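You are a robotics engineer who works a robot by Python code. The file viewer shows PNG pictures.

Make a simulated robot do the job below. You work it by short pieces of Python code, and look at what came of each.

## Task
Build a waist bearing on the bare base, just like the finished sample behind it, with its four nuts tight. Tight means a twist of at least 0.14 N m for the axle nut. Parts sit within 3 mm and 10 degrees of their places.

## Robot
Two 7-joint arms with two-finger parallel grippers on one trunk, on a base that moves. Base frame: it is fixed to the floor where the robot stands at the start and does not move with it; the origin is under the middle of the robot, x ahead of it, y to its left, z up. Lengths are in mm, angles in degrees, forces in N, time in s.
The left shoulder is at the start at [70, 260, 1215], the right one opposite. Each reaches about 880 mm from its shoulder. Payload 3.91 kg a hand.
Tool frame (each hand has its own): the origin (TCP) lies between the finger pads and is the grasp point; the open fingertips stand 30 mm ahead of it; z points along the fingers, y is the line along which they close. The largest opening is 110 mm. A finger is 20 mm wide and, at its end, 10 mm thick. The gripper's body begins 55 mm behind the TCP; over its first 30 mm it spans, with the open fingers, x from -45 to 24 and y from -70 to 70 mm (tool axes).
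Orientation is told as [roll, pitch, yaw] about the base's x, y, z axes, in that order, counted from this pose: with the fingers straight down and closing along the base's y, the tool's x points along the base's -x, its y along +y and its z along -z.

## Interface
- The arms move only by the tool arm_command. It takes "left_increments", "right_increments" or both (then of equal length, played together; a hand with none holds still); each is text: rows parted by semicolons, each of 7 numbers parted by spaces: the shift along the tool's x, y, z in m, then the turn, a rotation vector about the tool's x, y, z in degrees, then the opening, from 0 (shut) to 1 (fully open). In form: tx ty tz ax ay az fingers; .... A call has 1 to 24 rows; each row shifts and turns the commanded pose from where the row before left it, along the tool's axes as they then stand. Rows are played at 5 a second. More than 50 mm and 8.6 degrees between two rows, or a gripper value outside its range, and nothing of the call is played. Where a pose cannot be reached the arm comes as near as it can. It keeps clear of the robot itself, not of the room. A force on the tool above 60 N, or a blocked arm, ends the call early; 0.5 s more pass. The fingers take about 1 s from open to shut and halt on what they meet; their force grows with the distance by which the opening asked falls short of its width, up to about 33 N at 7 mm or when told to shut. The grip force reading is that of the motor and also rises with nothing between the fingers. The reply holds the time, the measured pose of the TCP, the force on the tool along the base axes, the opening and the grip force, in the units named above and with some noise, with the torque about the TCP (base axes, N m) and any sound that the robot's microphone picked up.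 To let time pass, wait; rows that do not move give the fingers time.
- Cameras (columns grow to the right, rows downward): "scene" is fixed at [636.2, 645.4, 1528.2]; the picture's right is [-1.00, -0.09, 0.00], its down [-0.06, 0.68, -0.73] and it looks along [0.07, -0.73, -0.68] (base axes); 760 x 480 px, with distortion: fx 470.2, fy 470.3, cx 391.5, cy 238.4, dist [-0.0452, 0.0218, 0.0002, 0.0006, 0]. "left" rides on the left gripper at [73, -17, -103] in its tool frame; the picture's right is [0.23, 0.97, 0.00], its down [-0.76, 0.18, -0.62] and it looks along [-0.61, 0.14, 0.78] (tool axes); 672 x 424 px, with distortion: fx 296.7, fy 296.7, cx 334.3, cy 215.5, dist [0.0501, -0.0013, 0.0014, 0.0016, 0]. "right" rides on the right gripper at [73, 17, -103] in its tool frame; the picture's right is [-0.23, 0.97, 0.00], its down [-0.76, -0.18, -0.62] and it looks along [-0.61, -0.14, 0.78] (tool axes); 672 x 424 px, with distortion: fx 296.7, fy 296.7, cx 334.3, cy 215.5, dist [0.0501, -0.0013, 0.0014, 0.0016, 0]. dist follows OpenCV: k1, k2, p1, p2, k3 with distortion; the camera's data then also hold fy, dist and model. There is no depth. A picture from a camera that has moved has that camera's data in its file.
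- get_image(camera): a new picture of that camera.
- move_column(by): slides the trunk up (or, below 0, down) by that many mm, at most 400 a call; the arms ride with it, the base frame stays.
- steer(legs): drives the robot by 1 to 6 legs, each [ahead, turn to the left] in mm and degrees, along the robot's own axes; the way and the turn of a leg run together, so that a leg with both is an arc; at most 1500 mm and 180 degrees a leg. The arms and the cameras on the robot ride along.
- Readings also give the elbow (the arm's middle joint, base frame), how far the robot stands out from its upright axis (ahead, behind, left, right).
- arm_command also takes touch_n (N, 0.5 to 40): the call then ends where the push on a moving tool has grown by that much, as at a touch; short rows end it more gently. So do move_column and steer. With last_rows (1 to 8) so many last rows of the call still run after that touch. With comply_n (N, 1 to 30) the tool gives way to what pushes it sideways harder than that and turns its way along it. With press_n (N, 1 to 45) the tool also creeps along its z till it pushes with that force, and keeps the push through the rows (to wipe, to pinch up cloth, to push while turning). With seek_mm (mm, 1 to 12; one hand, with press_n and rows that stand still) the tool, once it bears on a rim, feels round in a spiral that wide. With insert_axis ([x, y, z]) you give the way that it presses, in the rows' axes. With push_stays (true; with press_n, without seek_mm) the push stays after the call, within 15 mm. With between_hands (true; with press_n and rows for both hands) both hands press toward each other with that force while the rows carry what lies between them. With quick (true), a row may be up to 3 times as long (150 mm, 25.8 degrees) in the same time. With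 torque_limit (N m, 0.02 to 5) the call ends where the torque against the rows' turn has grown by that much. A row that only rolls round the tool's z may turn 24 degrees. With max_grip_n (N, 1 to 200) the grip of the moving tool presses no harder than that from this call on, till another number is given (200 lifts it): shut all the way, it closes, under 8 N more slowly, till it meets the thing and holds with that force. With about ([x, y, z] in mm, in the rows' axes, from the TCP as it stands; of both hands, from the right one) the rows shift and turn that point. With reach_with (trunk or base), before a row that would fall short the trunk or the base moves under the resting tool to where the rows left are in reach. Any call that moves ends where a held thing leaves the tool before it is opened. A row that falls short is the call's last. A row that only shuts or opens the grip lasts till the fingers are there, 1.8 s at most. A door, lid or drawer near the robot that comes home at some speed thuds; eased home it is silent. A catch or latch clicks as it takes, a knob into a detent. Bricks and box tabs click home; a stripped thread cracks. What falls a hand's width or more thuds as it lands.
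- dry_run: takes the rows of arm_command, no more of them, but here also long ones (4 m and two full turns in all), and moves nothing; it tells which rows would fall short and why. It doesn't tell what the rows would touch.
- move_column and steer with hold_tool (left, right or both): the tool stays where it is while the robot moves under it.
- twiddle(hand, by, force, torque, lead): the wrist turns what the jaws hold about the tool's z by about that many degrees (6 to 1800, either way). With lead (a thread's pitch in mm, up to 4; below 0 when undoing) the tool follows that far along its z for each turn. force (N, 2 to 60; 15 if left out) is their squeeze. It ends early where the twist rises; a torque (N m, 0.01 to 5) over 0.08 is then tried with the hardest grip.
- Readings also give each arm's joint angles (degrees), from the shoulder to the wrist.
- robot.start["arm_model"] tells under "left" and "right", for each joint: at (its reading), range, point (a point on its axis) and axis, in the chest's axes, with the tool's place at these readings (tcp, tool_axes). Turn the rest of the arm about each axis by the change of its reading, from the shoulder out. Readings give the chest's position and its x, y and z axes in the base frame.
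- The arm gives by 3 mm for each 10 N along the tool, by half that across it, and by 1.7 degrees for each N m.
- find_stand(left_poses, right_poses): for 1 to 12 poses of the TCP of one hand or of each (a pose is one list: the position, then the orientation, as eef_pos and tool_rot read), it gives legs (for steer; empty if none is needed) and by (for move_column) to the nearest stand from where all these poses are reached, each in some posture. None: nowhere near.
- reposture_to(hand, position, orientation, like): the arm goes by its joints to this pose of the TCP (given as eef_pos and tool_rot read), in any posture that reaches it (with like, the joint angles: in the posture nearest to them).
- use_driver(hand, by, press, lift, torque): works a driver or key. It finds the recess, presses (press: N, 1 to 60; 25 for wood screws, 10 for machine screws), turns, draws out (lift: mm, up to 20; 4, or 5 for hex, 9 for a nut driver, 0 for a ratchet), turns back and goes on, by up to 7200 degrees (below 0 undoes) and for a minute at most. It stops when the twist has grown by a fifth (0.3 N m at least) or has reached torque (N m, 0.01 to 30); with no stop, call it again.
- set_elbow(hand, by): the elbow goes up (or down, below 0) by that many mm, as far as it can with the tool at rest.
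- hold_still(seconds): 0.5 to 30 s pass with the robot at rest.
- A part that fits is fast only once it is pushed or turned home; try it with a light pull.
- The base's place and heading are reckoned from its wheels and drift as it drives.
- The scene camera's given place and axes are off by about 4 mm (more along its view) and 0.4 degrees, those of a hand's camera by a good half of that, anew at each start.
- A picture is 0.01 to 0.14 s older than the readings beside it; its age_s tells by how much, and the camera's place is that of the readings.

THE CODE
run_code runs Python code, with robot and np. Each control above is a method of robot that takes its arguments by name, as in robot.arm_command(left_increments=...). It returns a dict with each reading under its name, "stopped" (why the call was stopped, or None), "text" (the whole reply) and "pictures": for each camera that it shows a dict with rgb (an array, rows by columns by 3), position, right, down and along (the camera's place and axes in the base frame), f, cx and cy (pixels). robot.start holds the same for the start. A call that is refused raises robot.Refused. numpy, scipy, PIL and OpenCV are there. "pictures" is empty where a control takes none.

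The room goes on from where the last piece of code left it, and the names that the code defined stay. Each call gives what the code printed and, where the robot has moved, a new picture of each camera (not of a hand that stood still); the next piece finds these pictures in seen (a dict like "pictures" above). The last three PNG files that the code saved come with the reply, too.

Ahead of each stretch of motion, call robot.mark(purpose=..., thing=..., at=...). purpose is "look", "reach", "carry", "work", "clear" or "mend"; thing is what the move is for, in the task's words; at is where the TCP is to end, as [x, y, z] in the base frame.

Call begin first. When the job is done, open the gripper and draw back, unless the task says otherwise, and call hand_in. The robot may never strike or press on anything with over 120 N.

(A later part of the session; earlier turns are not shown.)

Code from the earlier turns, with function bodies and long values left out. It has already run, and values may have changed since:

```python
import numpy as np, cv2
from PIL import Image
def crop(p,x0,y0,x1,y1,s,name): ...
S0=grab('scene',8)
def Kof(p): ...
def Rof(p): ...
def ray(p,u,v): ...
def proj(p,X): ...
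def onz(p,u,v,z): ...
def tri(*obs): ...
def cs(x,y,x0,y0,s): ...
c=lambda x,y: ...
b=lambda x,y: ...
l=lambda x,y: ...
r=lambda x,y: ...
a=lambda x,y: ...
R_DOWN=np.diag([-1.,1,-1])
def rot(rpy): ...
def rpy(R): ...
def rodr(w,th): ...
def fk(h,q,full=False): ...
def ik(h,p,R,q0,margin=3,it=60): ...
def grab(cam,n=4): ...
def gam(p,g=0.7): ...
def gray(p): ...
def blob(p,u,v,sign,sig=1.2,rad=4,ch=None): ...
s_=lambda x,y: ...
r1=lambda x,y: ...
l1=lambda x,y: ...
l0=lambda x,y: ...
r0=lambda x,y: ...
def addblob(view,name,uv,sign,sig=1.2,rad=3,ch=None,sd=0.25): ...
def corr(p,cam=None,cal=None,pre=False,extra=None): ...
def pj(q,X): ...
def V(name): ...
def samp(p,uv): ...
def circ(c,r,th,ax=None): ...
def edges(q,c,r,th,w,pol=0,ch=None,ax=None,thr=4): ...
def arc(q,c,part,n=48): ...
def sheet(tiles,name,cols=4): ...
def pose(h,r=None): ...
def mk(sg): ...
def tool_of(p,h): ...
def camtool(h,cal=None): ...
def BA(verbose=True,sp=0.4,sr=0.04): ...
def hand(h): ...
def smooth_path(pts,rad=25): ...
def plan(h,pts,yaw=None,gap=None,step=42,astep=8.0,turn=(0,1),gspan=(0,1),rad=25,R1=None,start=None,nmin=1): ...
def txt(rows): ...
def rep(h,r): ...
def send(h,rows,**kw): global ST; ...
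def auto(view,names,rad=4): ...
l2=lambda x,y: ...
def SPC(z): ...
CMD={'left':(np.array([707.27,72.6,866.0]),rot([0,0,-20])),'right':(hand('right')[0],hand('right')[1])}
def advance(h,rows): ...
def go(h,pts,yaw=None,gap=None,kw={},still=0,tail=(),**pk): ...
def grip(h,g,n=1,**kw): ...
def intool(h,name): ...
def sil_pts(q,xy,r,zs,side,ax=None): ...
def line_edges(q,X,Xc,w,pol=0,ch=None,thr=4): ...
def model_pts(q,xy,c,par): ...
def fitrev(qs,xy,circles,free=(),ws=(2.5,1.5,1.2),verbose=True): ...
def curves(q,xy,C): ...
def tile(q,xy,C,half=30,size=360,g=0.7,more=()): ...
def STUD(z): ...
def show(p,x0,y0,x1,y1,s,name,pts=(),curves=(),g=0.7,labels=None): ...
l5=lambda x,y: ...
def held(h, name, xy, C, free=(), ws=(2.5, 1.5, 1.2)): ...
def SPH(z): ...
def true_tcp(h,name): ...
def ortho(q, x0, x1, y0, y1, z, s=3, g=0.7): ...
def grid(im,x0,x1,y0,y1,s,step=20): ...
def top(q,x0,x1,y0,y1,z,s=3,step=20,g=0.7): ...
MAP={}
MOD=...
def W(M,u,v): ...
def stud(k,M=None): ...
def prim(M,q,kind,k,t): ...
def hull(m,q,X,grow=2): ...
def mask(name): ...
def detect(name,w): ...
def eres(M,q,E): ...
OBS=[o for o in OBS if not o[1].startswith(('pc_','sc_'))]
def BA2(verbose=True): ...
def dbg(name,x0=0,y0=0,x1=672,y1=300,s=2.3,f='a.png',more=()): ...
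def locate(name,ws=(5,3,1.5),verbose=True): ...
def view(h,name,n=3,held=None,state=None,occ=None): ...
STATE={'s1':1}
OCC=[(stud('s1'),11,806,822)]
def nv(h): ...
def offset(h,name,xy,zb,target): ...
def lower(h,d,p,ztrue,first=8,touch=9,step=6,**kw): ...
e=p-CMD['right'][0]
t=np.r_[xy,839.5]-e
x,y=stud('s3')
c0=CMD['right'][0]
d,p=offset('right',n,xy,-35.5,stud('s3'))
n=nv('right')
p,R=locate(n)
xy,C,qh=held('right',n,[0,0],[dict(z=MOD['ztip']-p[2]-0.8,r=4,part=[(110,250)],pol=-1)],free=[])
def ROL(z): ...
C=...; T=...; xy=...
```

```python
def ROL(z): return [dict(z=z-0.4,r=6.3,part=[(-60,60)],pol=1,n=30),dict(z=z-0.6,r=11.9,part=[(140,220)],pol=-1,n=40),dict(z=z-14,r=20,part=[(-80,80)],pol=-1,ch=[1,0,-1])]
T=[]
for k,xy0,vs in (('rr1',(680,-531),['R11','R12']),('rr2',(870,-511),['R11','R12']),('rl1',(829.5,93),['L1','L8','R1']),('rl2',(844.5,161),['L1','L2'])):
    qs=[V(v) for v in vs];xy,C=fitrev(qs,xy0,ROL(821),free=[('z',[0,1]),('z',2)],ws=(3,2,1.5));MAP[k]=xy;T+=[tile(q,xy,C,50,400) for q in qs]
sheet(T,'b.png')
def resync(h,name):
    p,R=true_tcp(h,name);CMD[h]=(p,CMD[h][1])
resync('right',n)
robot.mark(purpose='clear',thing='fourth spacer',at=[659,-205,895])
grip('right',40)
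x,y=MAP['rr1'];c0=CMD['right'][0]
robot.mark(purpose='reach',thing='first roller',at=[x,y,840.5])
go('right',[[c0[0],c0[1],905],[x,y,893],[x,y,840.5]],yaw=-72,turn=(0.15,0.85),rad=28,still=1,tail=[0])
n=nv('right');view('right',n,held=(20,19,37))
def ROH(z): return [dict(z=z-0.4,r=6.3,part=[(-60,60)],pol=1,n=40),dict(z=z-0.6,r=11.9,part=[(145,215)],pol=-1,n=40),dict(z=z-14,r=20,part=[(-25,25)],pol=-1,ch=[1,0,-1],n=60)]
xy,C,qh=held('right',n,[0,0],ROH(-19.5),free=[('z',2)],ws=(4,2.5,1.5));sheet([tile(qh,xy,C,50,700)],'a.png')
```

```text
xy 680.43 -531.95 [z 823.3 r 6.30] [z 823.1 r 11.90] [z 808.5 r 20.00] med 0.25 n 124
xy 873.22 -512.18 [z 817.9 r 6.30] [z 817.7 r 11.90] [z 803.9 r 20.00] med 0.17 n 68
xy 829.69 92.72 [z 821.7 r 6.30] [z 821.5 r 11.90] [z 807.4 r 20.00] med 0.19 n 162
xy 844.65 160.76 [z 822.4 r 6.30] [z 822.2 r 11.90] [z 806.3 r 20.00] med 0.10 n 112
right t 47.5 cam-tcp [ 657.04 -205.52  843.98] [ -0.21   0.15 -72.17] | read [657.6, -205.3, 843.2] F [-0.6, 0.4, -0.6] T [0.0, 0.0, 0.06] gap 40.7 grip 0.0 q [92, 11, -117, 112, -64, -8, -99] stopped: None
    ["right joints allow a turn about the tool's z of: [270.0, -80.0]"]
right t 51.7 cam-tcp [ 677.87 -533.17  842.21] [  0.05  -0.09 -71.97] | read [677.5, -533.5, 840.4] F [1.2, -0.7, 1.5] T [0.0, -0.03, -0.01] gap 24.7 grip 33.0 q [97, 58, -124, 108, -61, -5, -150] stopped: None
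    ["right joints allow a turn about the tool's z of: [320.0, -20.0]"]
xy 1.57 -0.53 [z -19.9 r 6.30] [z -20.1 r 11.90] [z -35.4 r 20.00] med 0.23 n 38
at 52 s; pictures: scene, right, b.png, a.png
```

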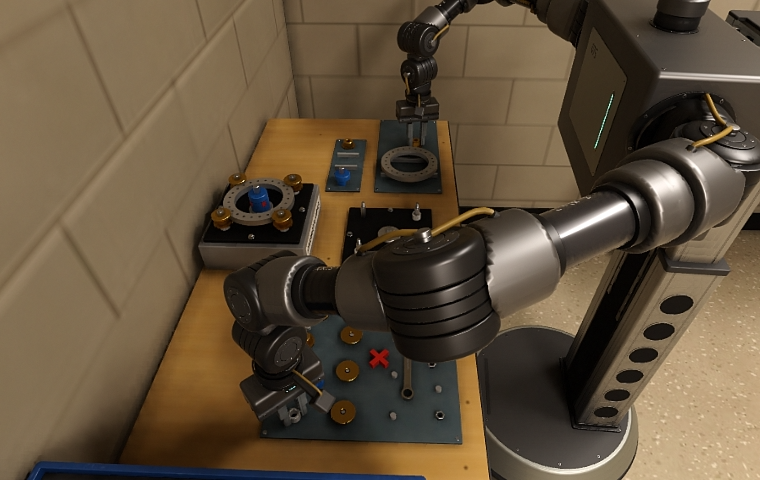

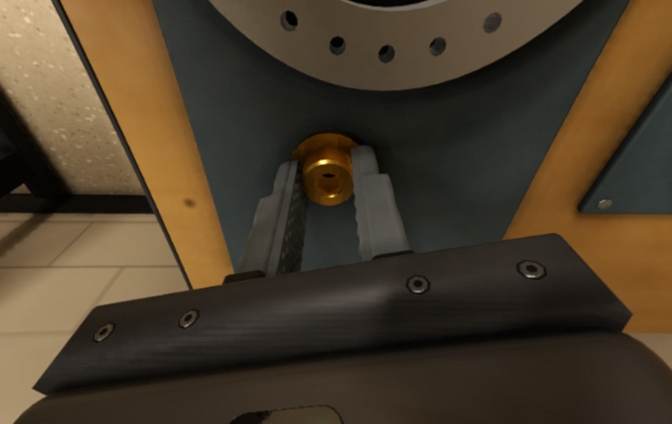

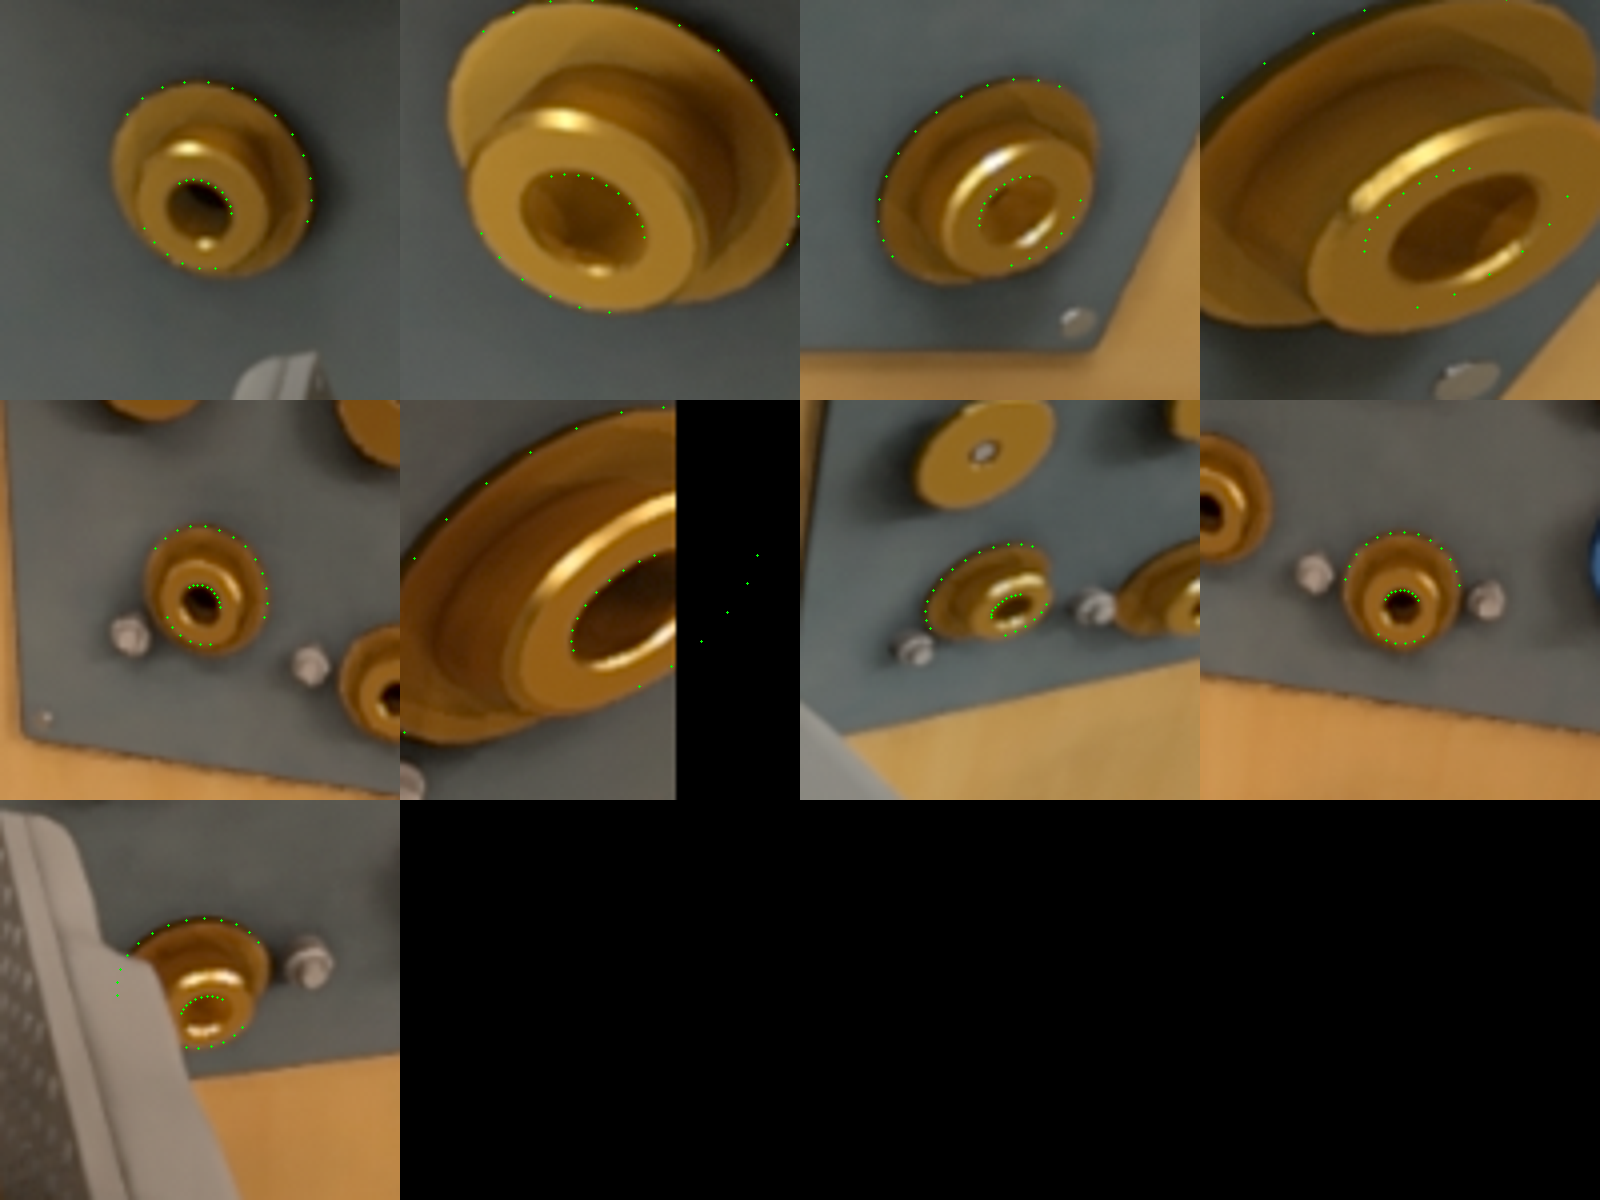

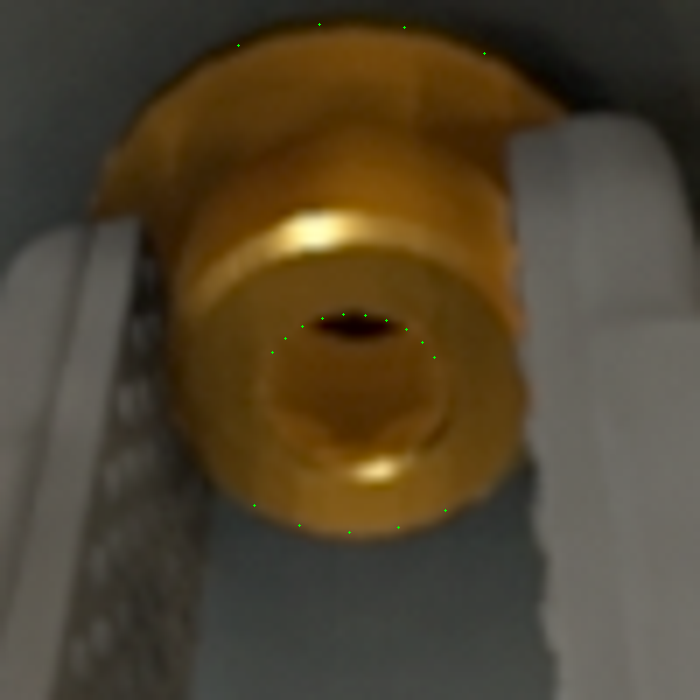

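```python
def ROH(z): return [dict(z=z-0.4,r=6.4,part=[(-25,25),(60,120),(240,300)],pol=0,n=60,thr=2.5),dict(z=z-0.7,r=12.85,part=[(140,220)],pol=-1,ch=[1,0,-1],n=50),dict(z=z-15,r=20,part=[(-35,35)],pol=-1,ch=[1,0,-1],n=70)]
T=[]
for z in (-19.3,):
    xy,C,qh=held('right',n,[0,0],ROH(z),free=[('z',2),('r',0)],ws=(4,2.5,1.5));T.append(tile(qh,xy,C,50,700))
    xy,C,qh=held('right',n,[0,0],ROH(z),free=[('dz',0),('r',0)],ws=(4,2.5,1.5));T.append(tile(qh,xy,C,50,700))
sheet(T,'a.png')
def ROL(z): return [dict(z=z-0.4,r=6.4,part=[(-60,60)],pol=1,n=30),dict(z=z-0.7,r=12.85,part=[(140,220)],pol=-1,n=40),dict(z=z-15,r=20,part=[(-80,80)],pol=-1,ch=[1,0,-1])]
T=[]
for k,xy0,vs in (('rr1',(680,-531),['R11','R12']),('rr2',(870,-510.5),['R11']),('rl1',(829.5,93),['L1','L8','R1']),('rl2',(844.5,161),['L1','L2'])):
    qs=[V(v) for v in vs];xy,C=fitrev(qs,xy0,ROL(822),free=[('z',[0,1]),('z',2)] if len(vs)>1 else [],ws=(3,2,1.5));MAP[k]=xy;T+=[tile(q,xy,C,50,400) for q in qs]
sheet(T,'b.png')
```

```text
xy 0.93 -0.46 [z -19.7 r 6.65] [z -20.0 r 12.85] [z -33.9 r 20.00] med 0.14 n 73
xy 1.24 -0.55 [z -20.1 r 6.67] [z -20.4 r 12.85] [z -34.7 r 20.00] med 0.15 n 78
xy 680.39 -531.88 [z 822.5 r 6.40] [z 822.2 r 12.85] [z 808.5 r 20.00] med 0.25 n 124
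xy 871.64 -511.30 [z 821.6 r 6.40] [z 821.3 r 12.85] [z 807.0 r 20.00] med 0.12 n 62
xy 829.65 92.76 [z 821.8 r 6.40] [z 821.5 r 12.85] [z 807.4 r 20.00] med 0.19 n 158
xy 844.56 160.75 [z 822.0 r 6.40] [z 821.7 r 12.85] [z 806.5 r 20.00] med 0.09 n 115
at 52 s; pictures: a.png, b.png
```

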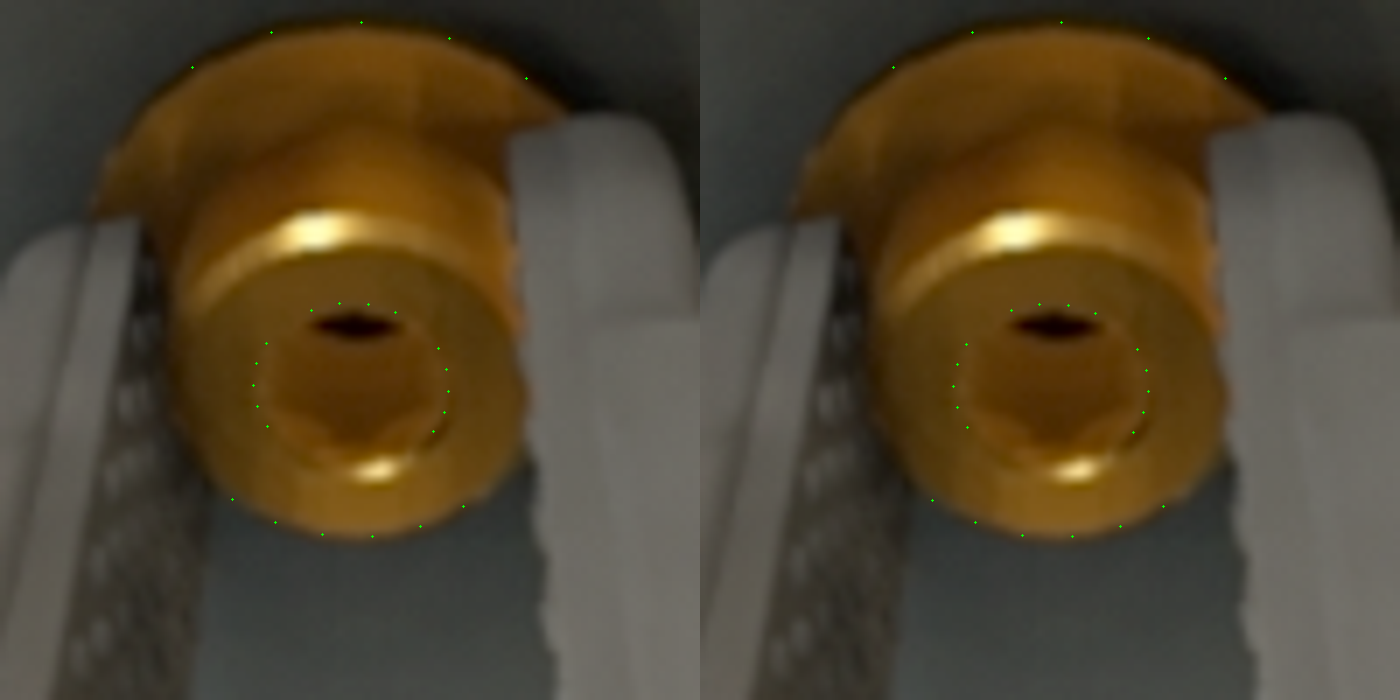

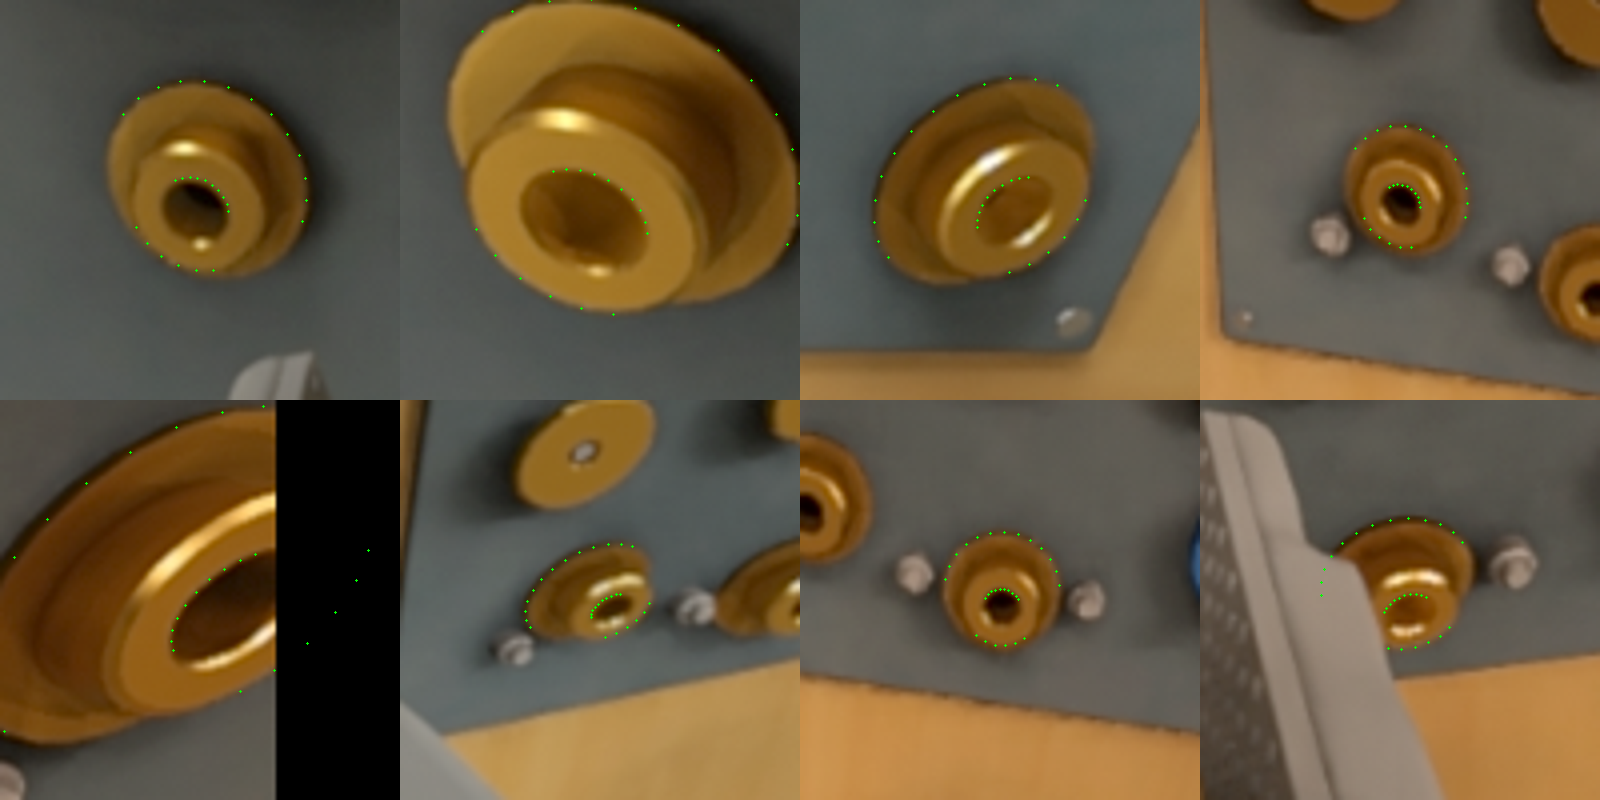

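```python
def ROH(z): return [dict(z=z-0.4,r=6.5,part=[(-20,20),(60,120),(240,300)],pol=0,n=60,thr=2.5),dict(z=z-0.7,r=12.85,part=[(140,220)],pol=-1,ch=[1,0,-1],n=50),dict(z=z-14.8,r=20,part=[(-35,35)],pol=-1,ch=[1,0,-1],n=70)]
xy,C,qh=held('right',n,[1,-.5],ROH(-19.5));INH={'right':xy}
def aim(target,xy,yaw): return np.array(target)-(rot([0,0,yaw])@R_DOWN.T@np.r_[xy,0])[:2]
x,y=aim(stud('s3'),xy,-72);c0=CMD['right'][0]
robot.mark(purpose='carry',thing='first roller onto the near right axle',at=[x,y,860])
go('right',[[c0[0],c0[1],897],[x,y-14,910],[x,y,902]],yaw=-72,turn=(0.15,1),still=1)
n=nv('right');view('right',n,held=(20,19,38));locate(n);dbg(n)
xy,C,qh=held('right',n,xy,ROH(-19.5));d,p=offset('right',n,xy,-37.5,stud('s3'));sheet([tile(qh,xy,C,50,600)],'b.png')
```

```text
xy 1.09 -0.38 [z -19.9 r 6.50] [z -20.2 r 12.85] [z -34.3 r 20.00] med 0.15 n 66
right t 54.9 cam-tcp [ 656.95 -205.28  902.23] [  0.18  -0.14 -71.95] | read [658.2, -204.9, 902.2] F [-0.3, -0.9, -1.1] T [0.0, 0.02, -0.04] gap 24.7 grip 32.7 q [97, 12, -111, 117, -70, -3, -95] stopped: None
    ["right joints allow a turn about the tool's z of: [260.0, -80.0]"]
R16 n 89 med 0.12 extra [ 1.14  1.49 -0.47 -0.02  0.14 -0.02] sd [0.46 0.34 0.3 ] tcp [ 657.82 -203.83  901.77] [  0.04  -0.12 -71.97]
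xy 0.97 -0.85 [z -19.9 r 6.50] [z -20.2 r 12.85] [z -34.3 r 20.00] med 0.15 n 52
part bottom at [ 657.37 -205.08  864.28] shift [ 1.17 -0.91] true-cmd [-0.74  1.   -0.23]
at 55 s; pictures: scene, right, a.png, b.png
```

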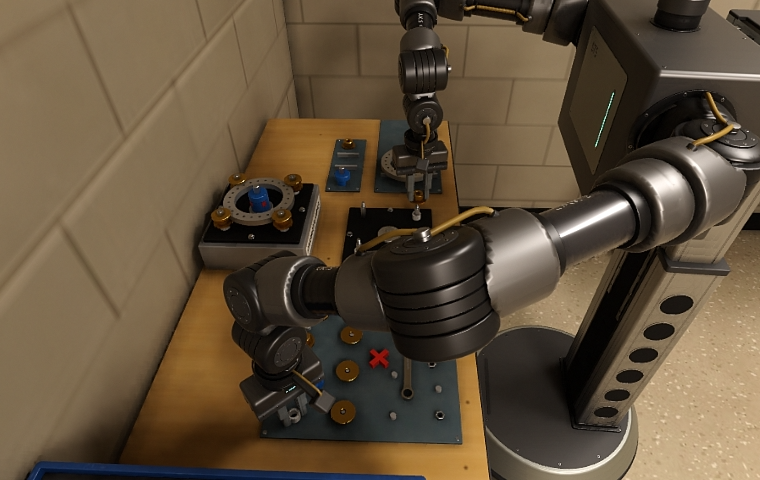

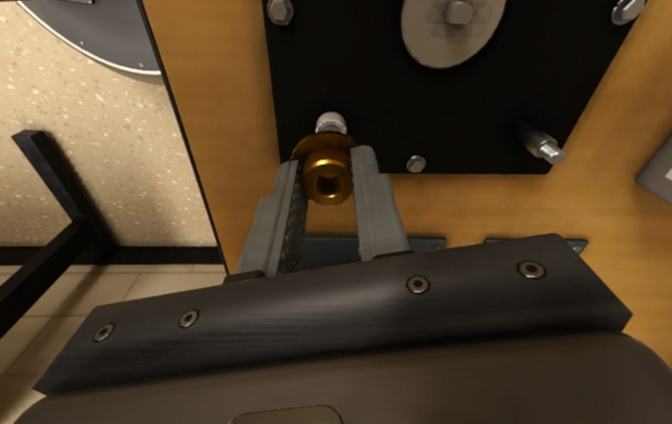

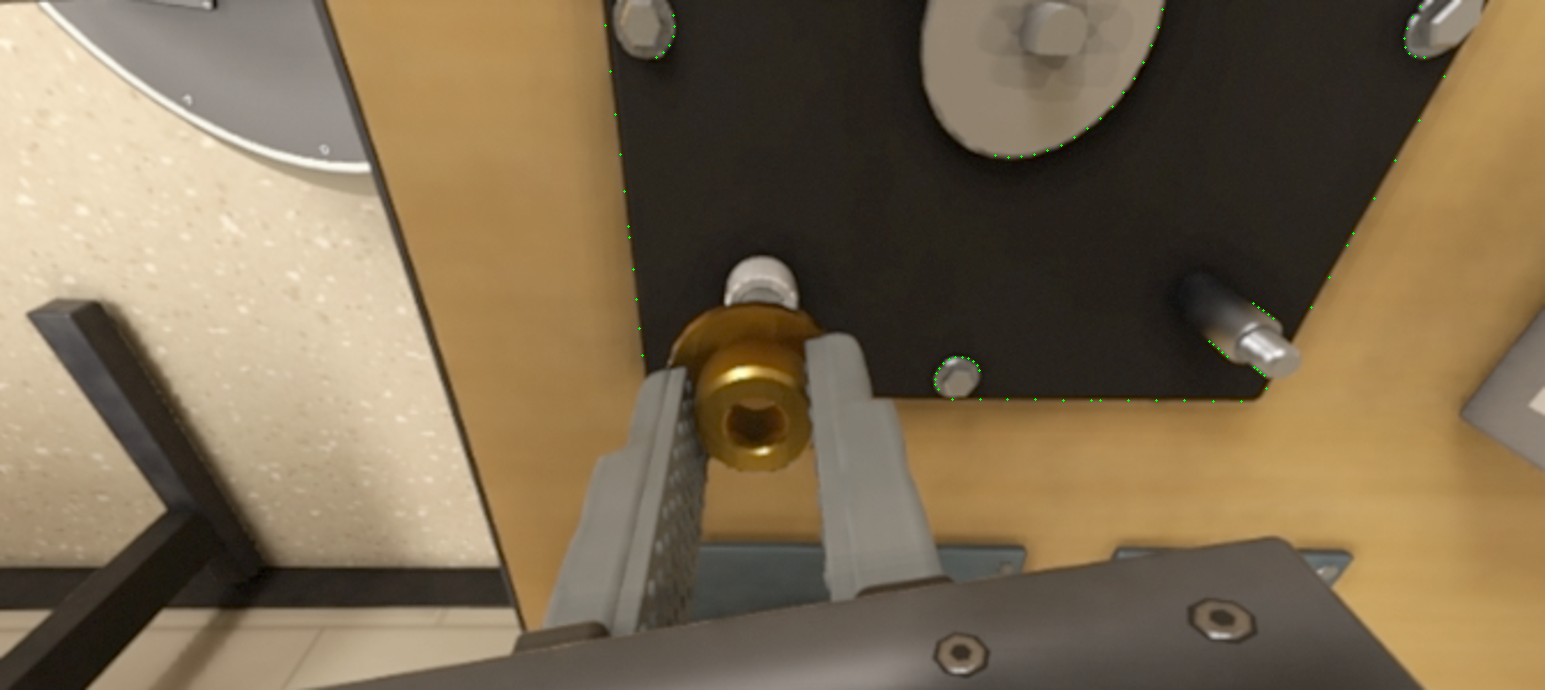

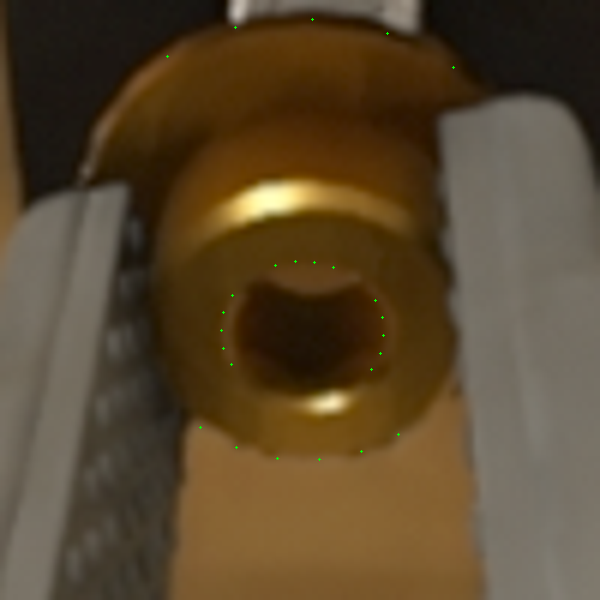

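```python
d,p=offset('right',n,[1.05,-0.35],-37.5,stud('s3'))
lower('right',d,p,856,step=8)
n=nv('right');STATE['s3']=2;OCC.append((stud('s3'),21,820,841));view('right',n,held=(20,19,38));p,R=locate(n)
show(V(n),250,110,410,250,6,'a.png',g=0.6)
```

```text
part bottom at [ 657.87 -205.    864.28] shift [ 0.67 -0.99] true-cmd [-0.74  1.   -0.23]
right t 57.3 cam-tcp [ 658.09 -205.2   858.62] [  0.2    0.01 -71.96] | read [658.7, -205.4, 858.2] F [-1.1, 0.4, 5.5] T [-0.01, 0.06, -0.03] gap 24.7 grip 32.7 q [92, 12, -114, 114, -68, -8, -98] stopped: None
    ["right joints allow a turn about the tool's z of: [270.0, -70.0]"]
R17 n 70 med 0.13 extra [ 0.99 -0.42 -0.18  0.01  0.16  0.01] sd [0.35 0.26 0.22] tcp [ 658.81 -205.6   858.41] [  0.06   0.07 -71.94]
at 57 s; pictures: scene, right, a.png
```

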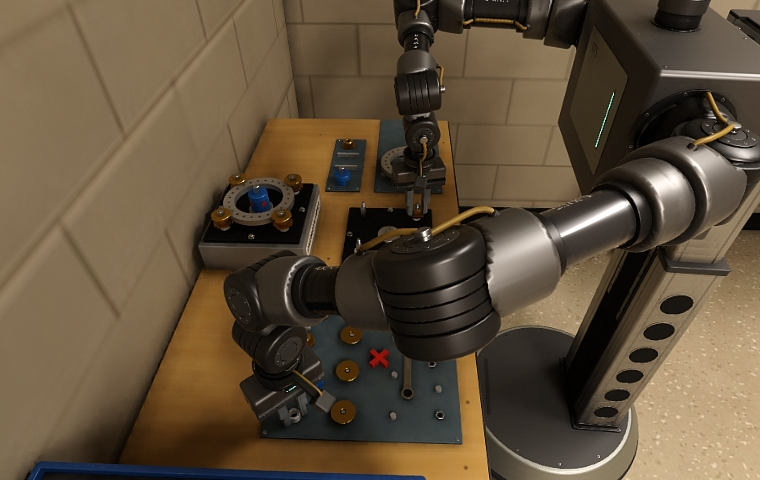

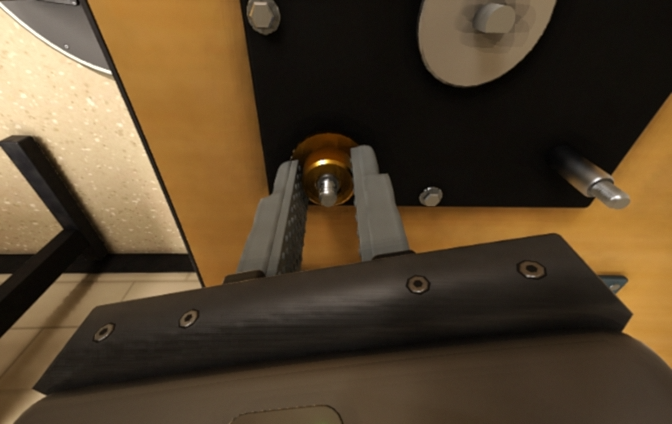

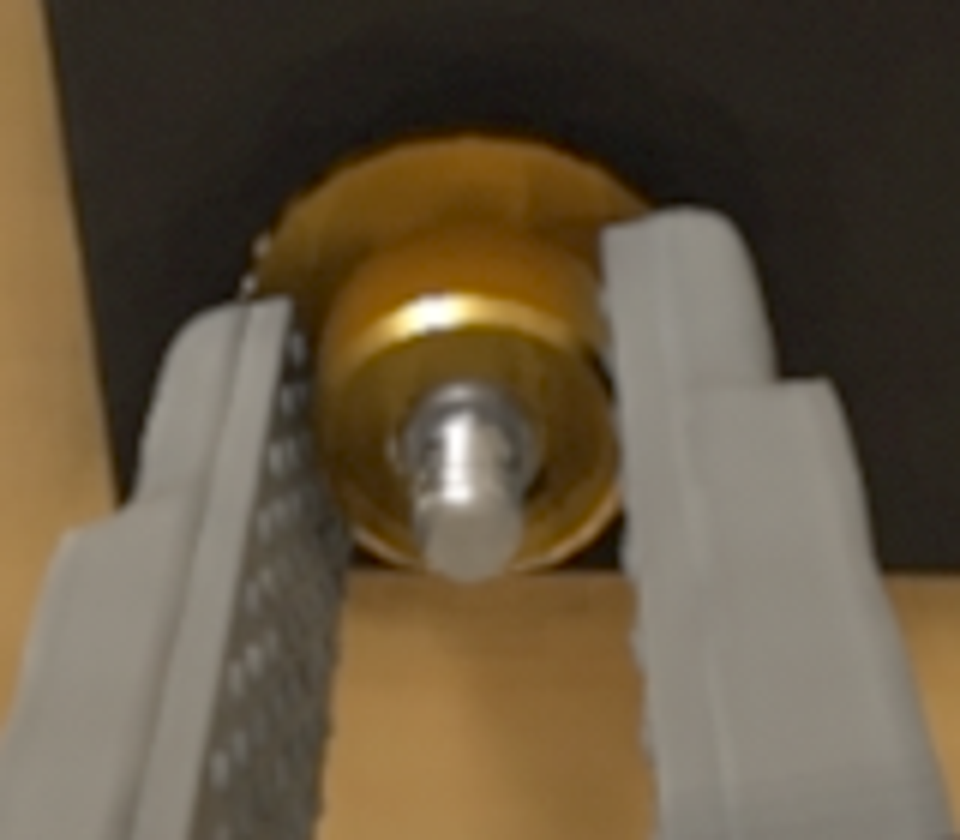

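```python
def resync(h,name):
    p,R=true_tcp(h,name);CMD[h]=(0.5*(p+CMD[h][0]),CMD[h][1])
resync('right',n)
x,y=MAP['rr2'];c0=CMD['right'][0]
rows,_,_=plan('right',[[c0[0],c0[1],905],[x,y,893],[x,y,840.5]],-85,None,start=CMD['right']);dr=robot.dry_run(right_increments=txt(rows))['text'];print(dr)
assert 'every row' in dr
robot.mark(purpose='clear',thing='first roller',at=[659,-205,895])
grip('right',40)
robot.mark(purpose='reach',thing='second roller',at=[x,y,840.5])
go('right',[[c0[0],c0[1],905],[x,y,893],[x,y,840.5]],yaw=-85,turn=(0.15,0.85),rad=28,still=1,tail=[0])
n=nv('right');view('right',n,held=(20,19,37));NR=n
xy,C,qh=held('right',n,[0,0],ROH(-19.3),ws=(4,2.5,1.5));INH['right']=xy;sheet([tile(qh,xy,C,50,600)],'b.png')
xy,C,qh=held('left','L10',[-1,0],SPH(-21.8),free=[('z',2)]);INH['left']=xy
x,y=aim(stud('s4'),xy,-50);c0=CMD['left'][0]
robot.mark(purpose='carry',thing='third spacer onto the far right axle',at=[x,y,843])
go('left',[[c0[0],c0[1],900],[x,y+14,910],[x,y,900]],yaw=-50,turn=(0.15,1),still=1)
n=nv('left');view('left',n,held=(10,21,36));locate(n);dbg(n)
d,p=offset('left',n,xy,-35.5,stud('s4'))
```

```text
every row is in reach
right t 58.4 cam-tcp [ 658.78 -206.    858.89] [  0.16  -0.03 -71.93] | read [659.2, -205.2, 858.0] F [-0.9, -0.9, 0.1] T [0.01, 0.0, -0.03] gap 39.9 grip 0.1 q [92, 12, -114, 114, -68, -7, -98] stopped: None
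    ["right joints allow a turn about the tool's z of: [270.0, -70.0]"]
right t 62.9 cam-tcp [ 870.06 -513.52  842.06] [  0.1   -0.07 -85.04] | read [871.4, -511.5, 839.8] F [-1.1, 0.0, 1.8] T [-0.01, -0.04, 0.01] gap 25.1 grip 32.9 q [91, 30, -126, 56, -60, 20, -154] stopped: None
    ["right joints allow a turn about the tool's z of: [350.0, -30.0]"]
xy -0.76 0.05 [z -19.7 r 6.50] [z -20.0 r 12.85] [z -34.1 r 20.00] med 0.28 n 75
xy -0.76 0.13 [z -22.1 r 9.80] [z -22.1 r 6.20] [z -35.3 r 9.90] med 0.17 n 71
left t 67.5 cam-tcp [ 783.64 -199.44  901.08] [  0.28  -0.23 -50.27] | read [784.0, -199.8, 901.0] F [-0.2, -0.4, 0.5] T [-0.01, -0.01, 0.0] gap 18.8 grip 33.0 q [95, -21, -117, 54, -69, 20, 117] stopped: None
    ["left joints allow a turn about the tool's z of: [300.0, -60.0]"]
L19 n 64 med 0.10 extra [ 0.09  0.71 -0.62  0.02 -0.   -0.09] sd [0.35 0.42 0.33] tcp [ 783.67 -198.78  900.45] [  0.3   -0.22 -50.35]
part bottom at [ 783.52 -198.09  864.95] shift [-0.03  0.45] true-cmd [-0.21 -0.47  0.45]
at 68 s; pictures: scene, right, left, b.png, a.png
```

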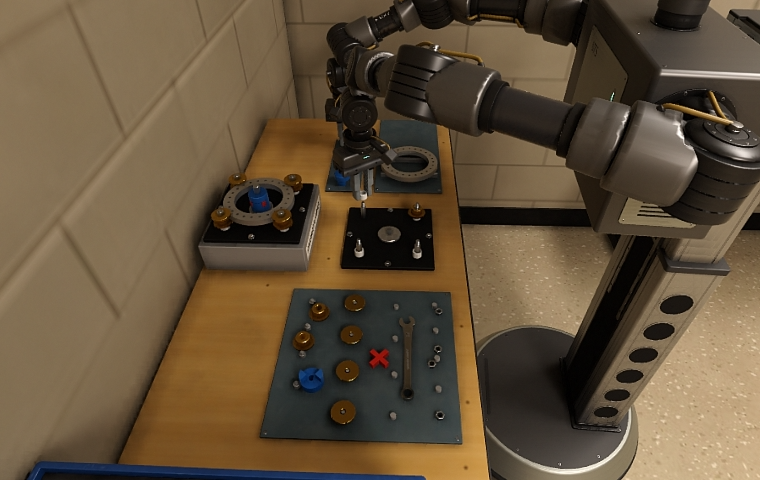

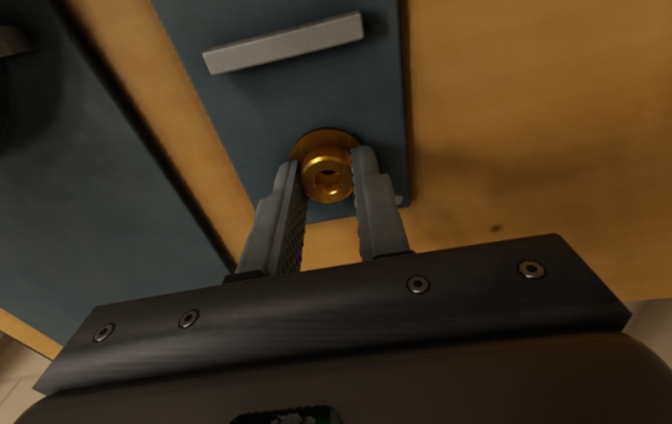

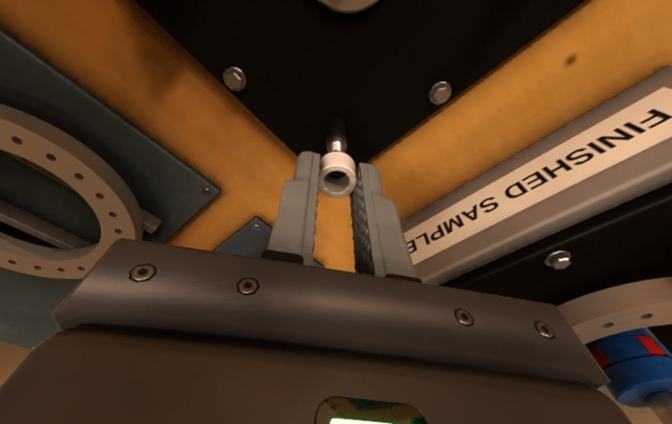

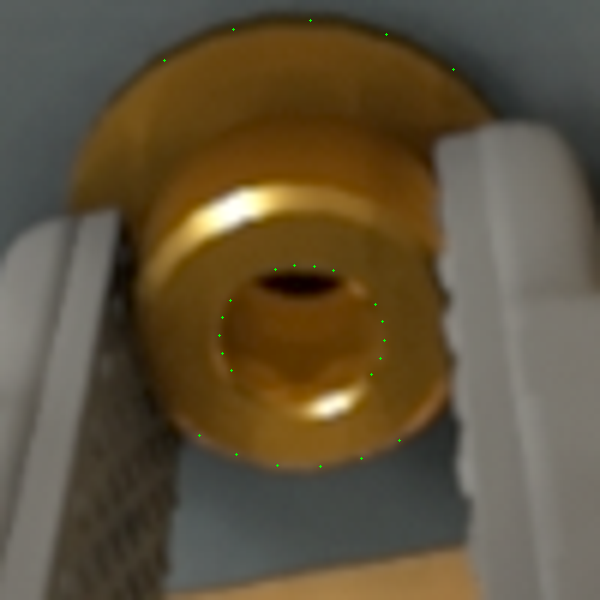

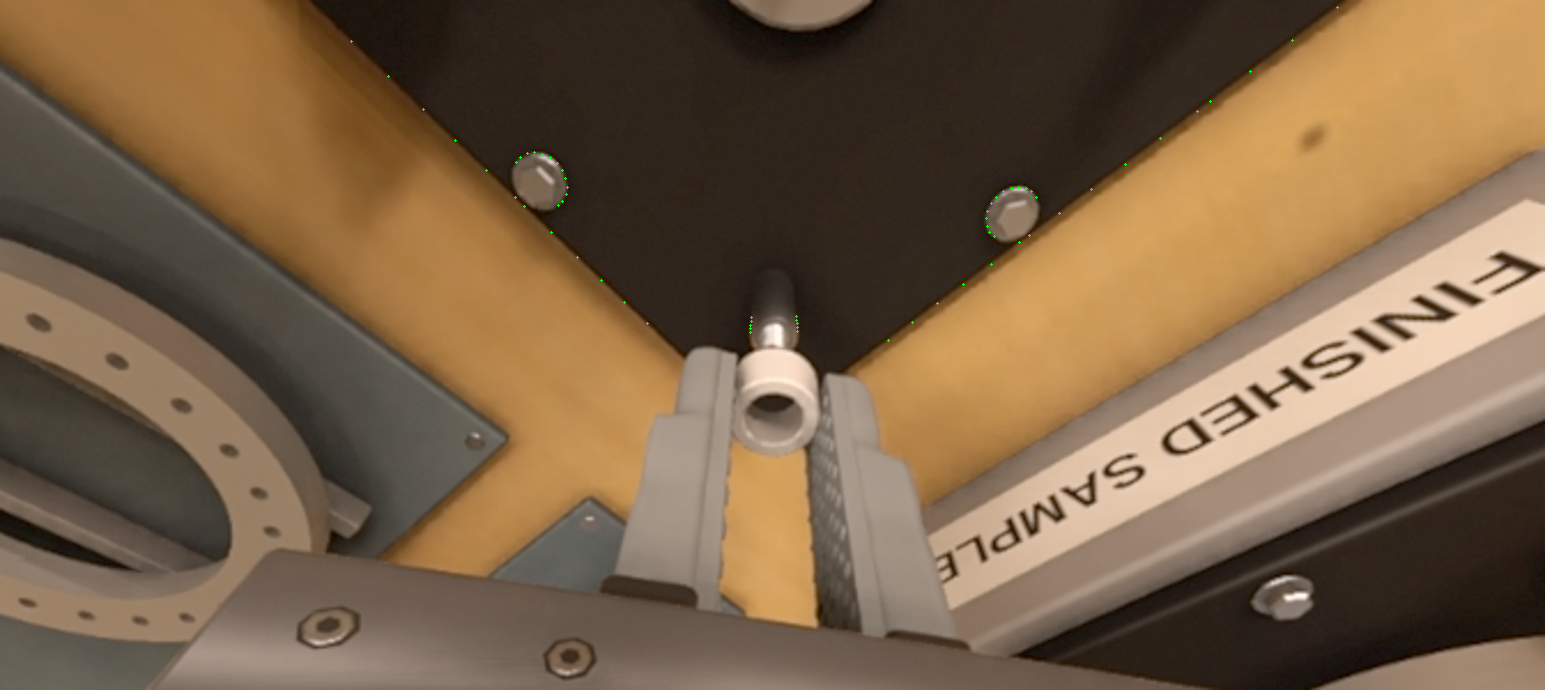

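```python
lower('left',d,p,840,step=8)
n=nv('left');STATE['s4']=2;view('left',n,held=(10,21,36));locate(n);STATE['s4']=1;OCC.append((stud('s4'),11,806,822))
Image.fromarray(top(V('L1'),730,880,40,330,813,4.5,10)).save('a.png')
show(V('L19'),540,290,672,424,7,'b.png',g=0.6)
```

```text
left t 70.5 cam-tcp [ 783.69 -199.21  843.05] [  0.38  -0.18 -50.31] | read [785.2, -198.9, 843.3] F [0.2, 1.2, 8.2] T [-0.02, 0.04, -0.03] gap 18.8 grip 32.9 q [88, -23, -121, 48, -66, 18, 114] stopped: None
    ["left joints allow a turn about the tool's z of: [290.0, -80.0]"]
L20 n 46 med 0.10 extra [-0.3   0.72 -0.29  0.01 -0.   -0.01] sd [0.28 0.3  0.21] tcp [ 783.38 -198.48  842.75] [  0.38  -0.18 -50.32]
at 71 s; pictures: scene, left, a.png, b.png
```

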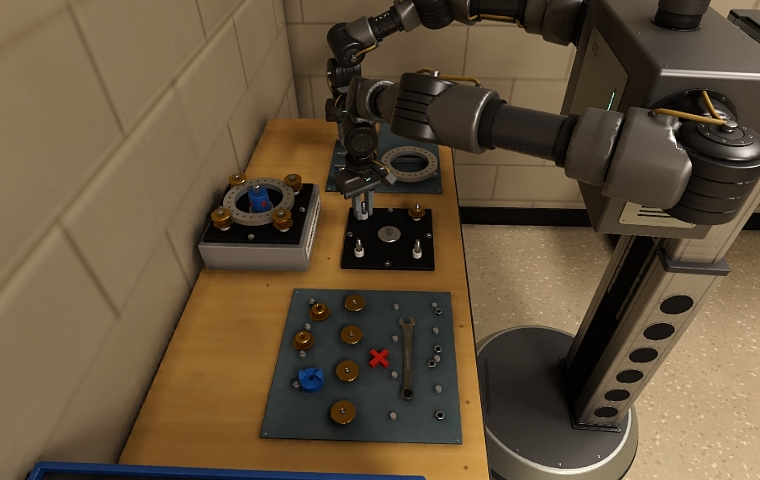

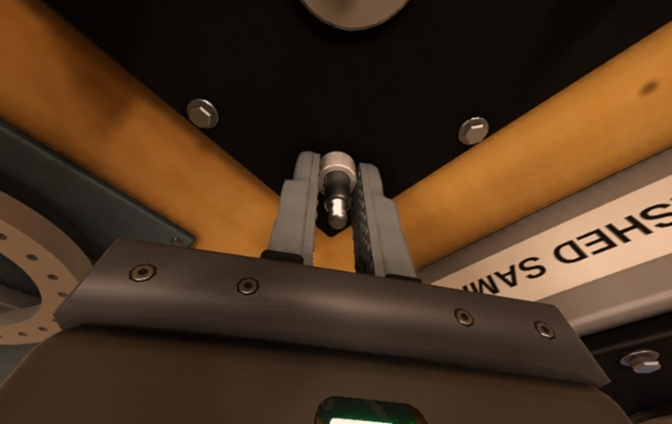

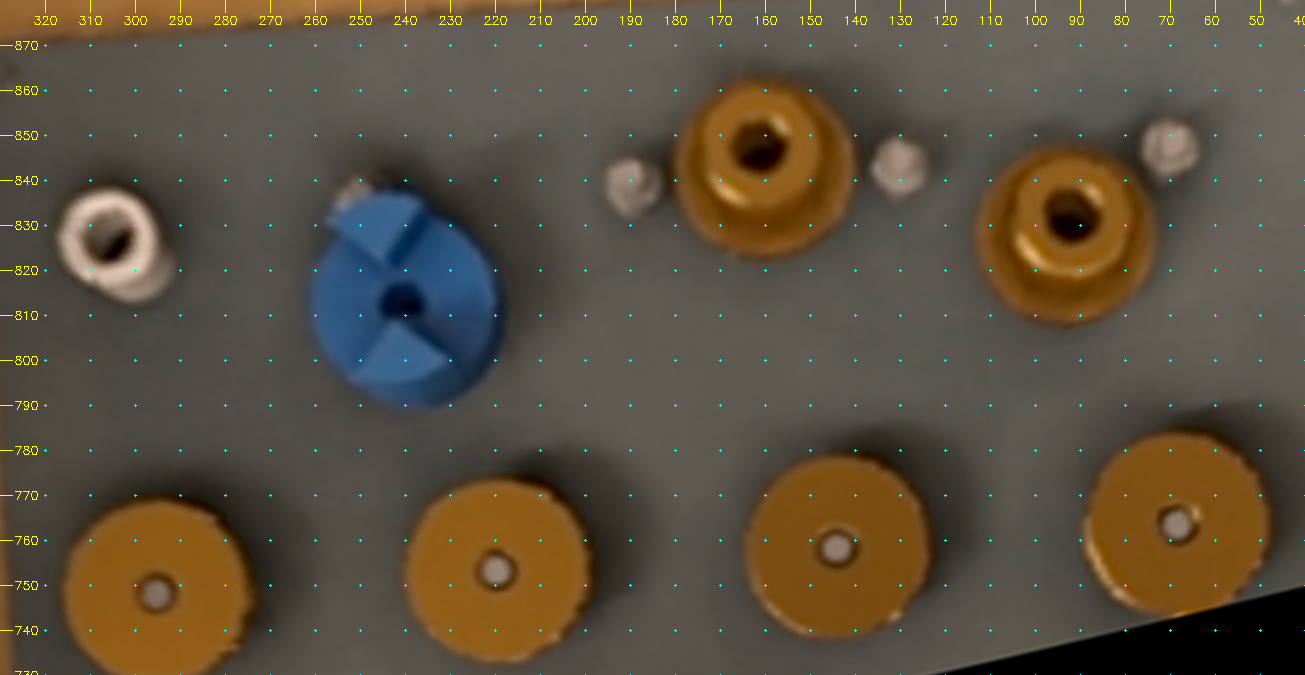

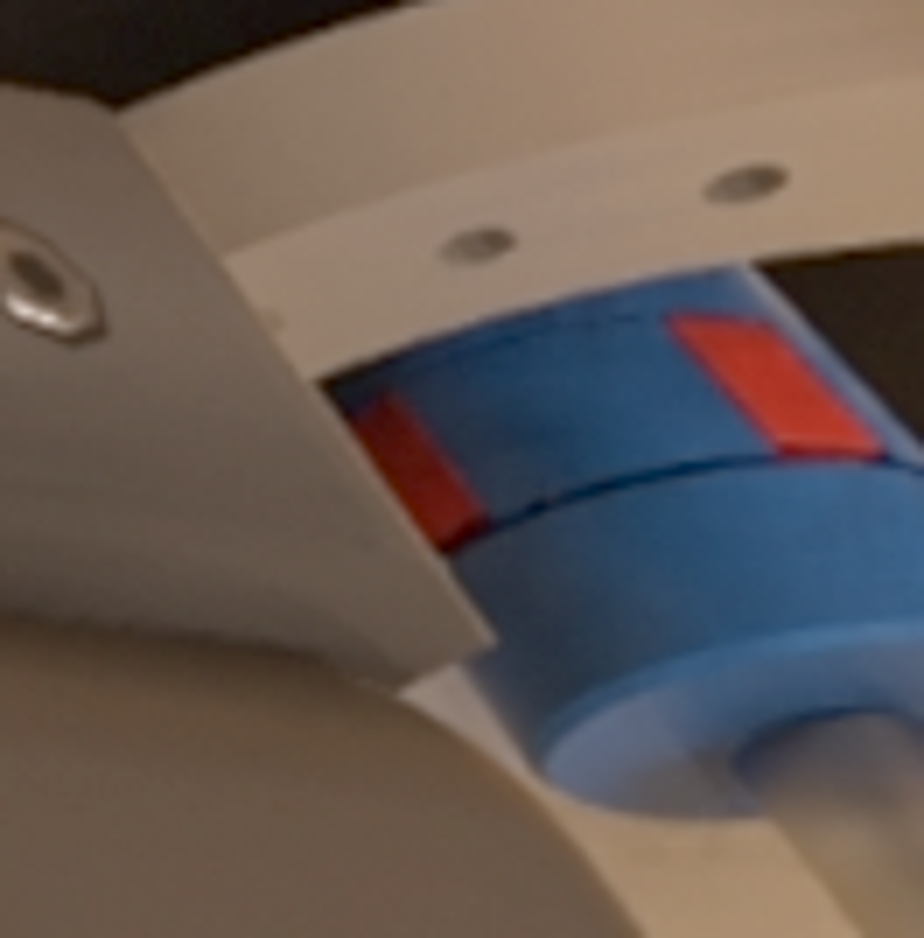

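```python
def enh(p,x0,y0,x1,y1,s,ch=2):
    a=p['rgb'][y0:y1,x0:x1,ch].astype(float);lo,hi=np.percentile(a,[15,97]);a=np.clip((a-lo)/(hi-lo),0,1)*255
    return np.repeat(np.array(Image.fromarray(a.astype(np.uint8)).resize((int((x1-x0)*s),int((y1-y0)*s)),Image.LANCZOS))[...,None],3,2)
sheet([show(V('L10'),165,165,275,265,6,None,g=.5),enh(V('L10'),165,165,275,265,6),enh(V('L1'),55,170,125,230,9.4),enh(V('L19'),580,320,672,410,7)],'a.png',2)
sheet([show(V('L3'),535,220,635,300,7,None,g=.5),enh(V('L3'),535,220,635,300,7),enh(S0,244,184,278,216,18),show(V('L2'),0,240,50,290,12,None,g=.5)],'b.png',2)
```

```text
at 71 s; pictures: a.png, b.png
```

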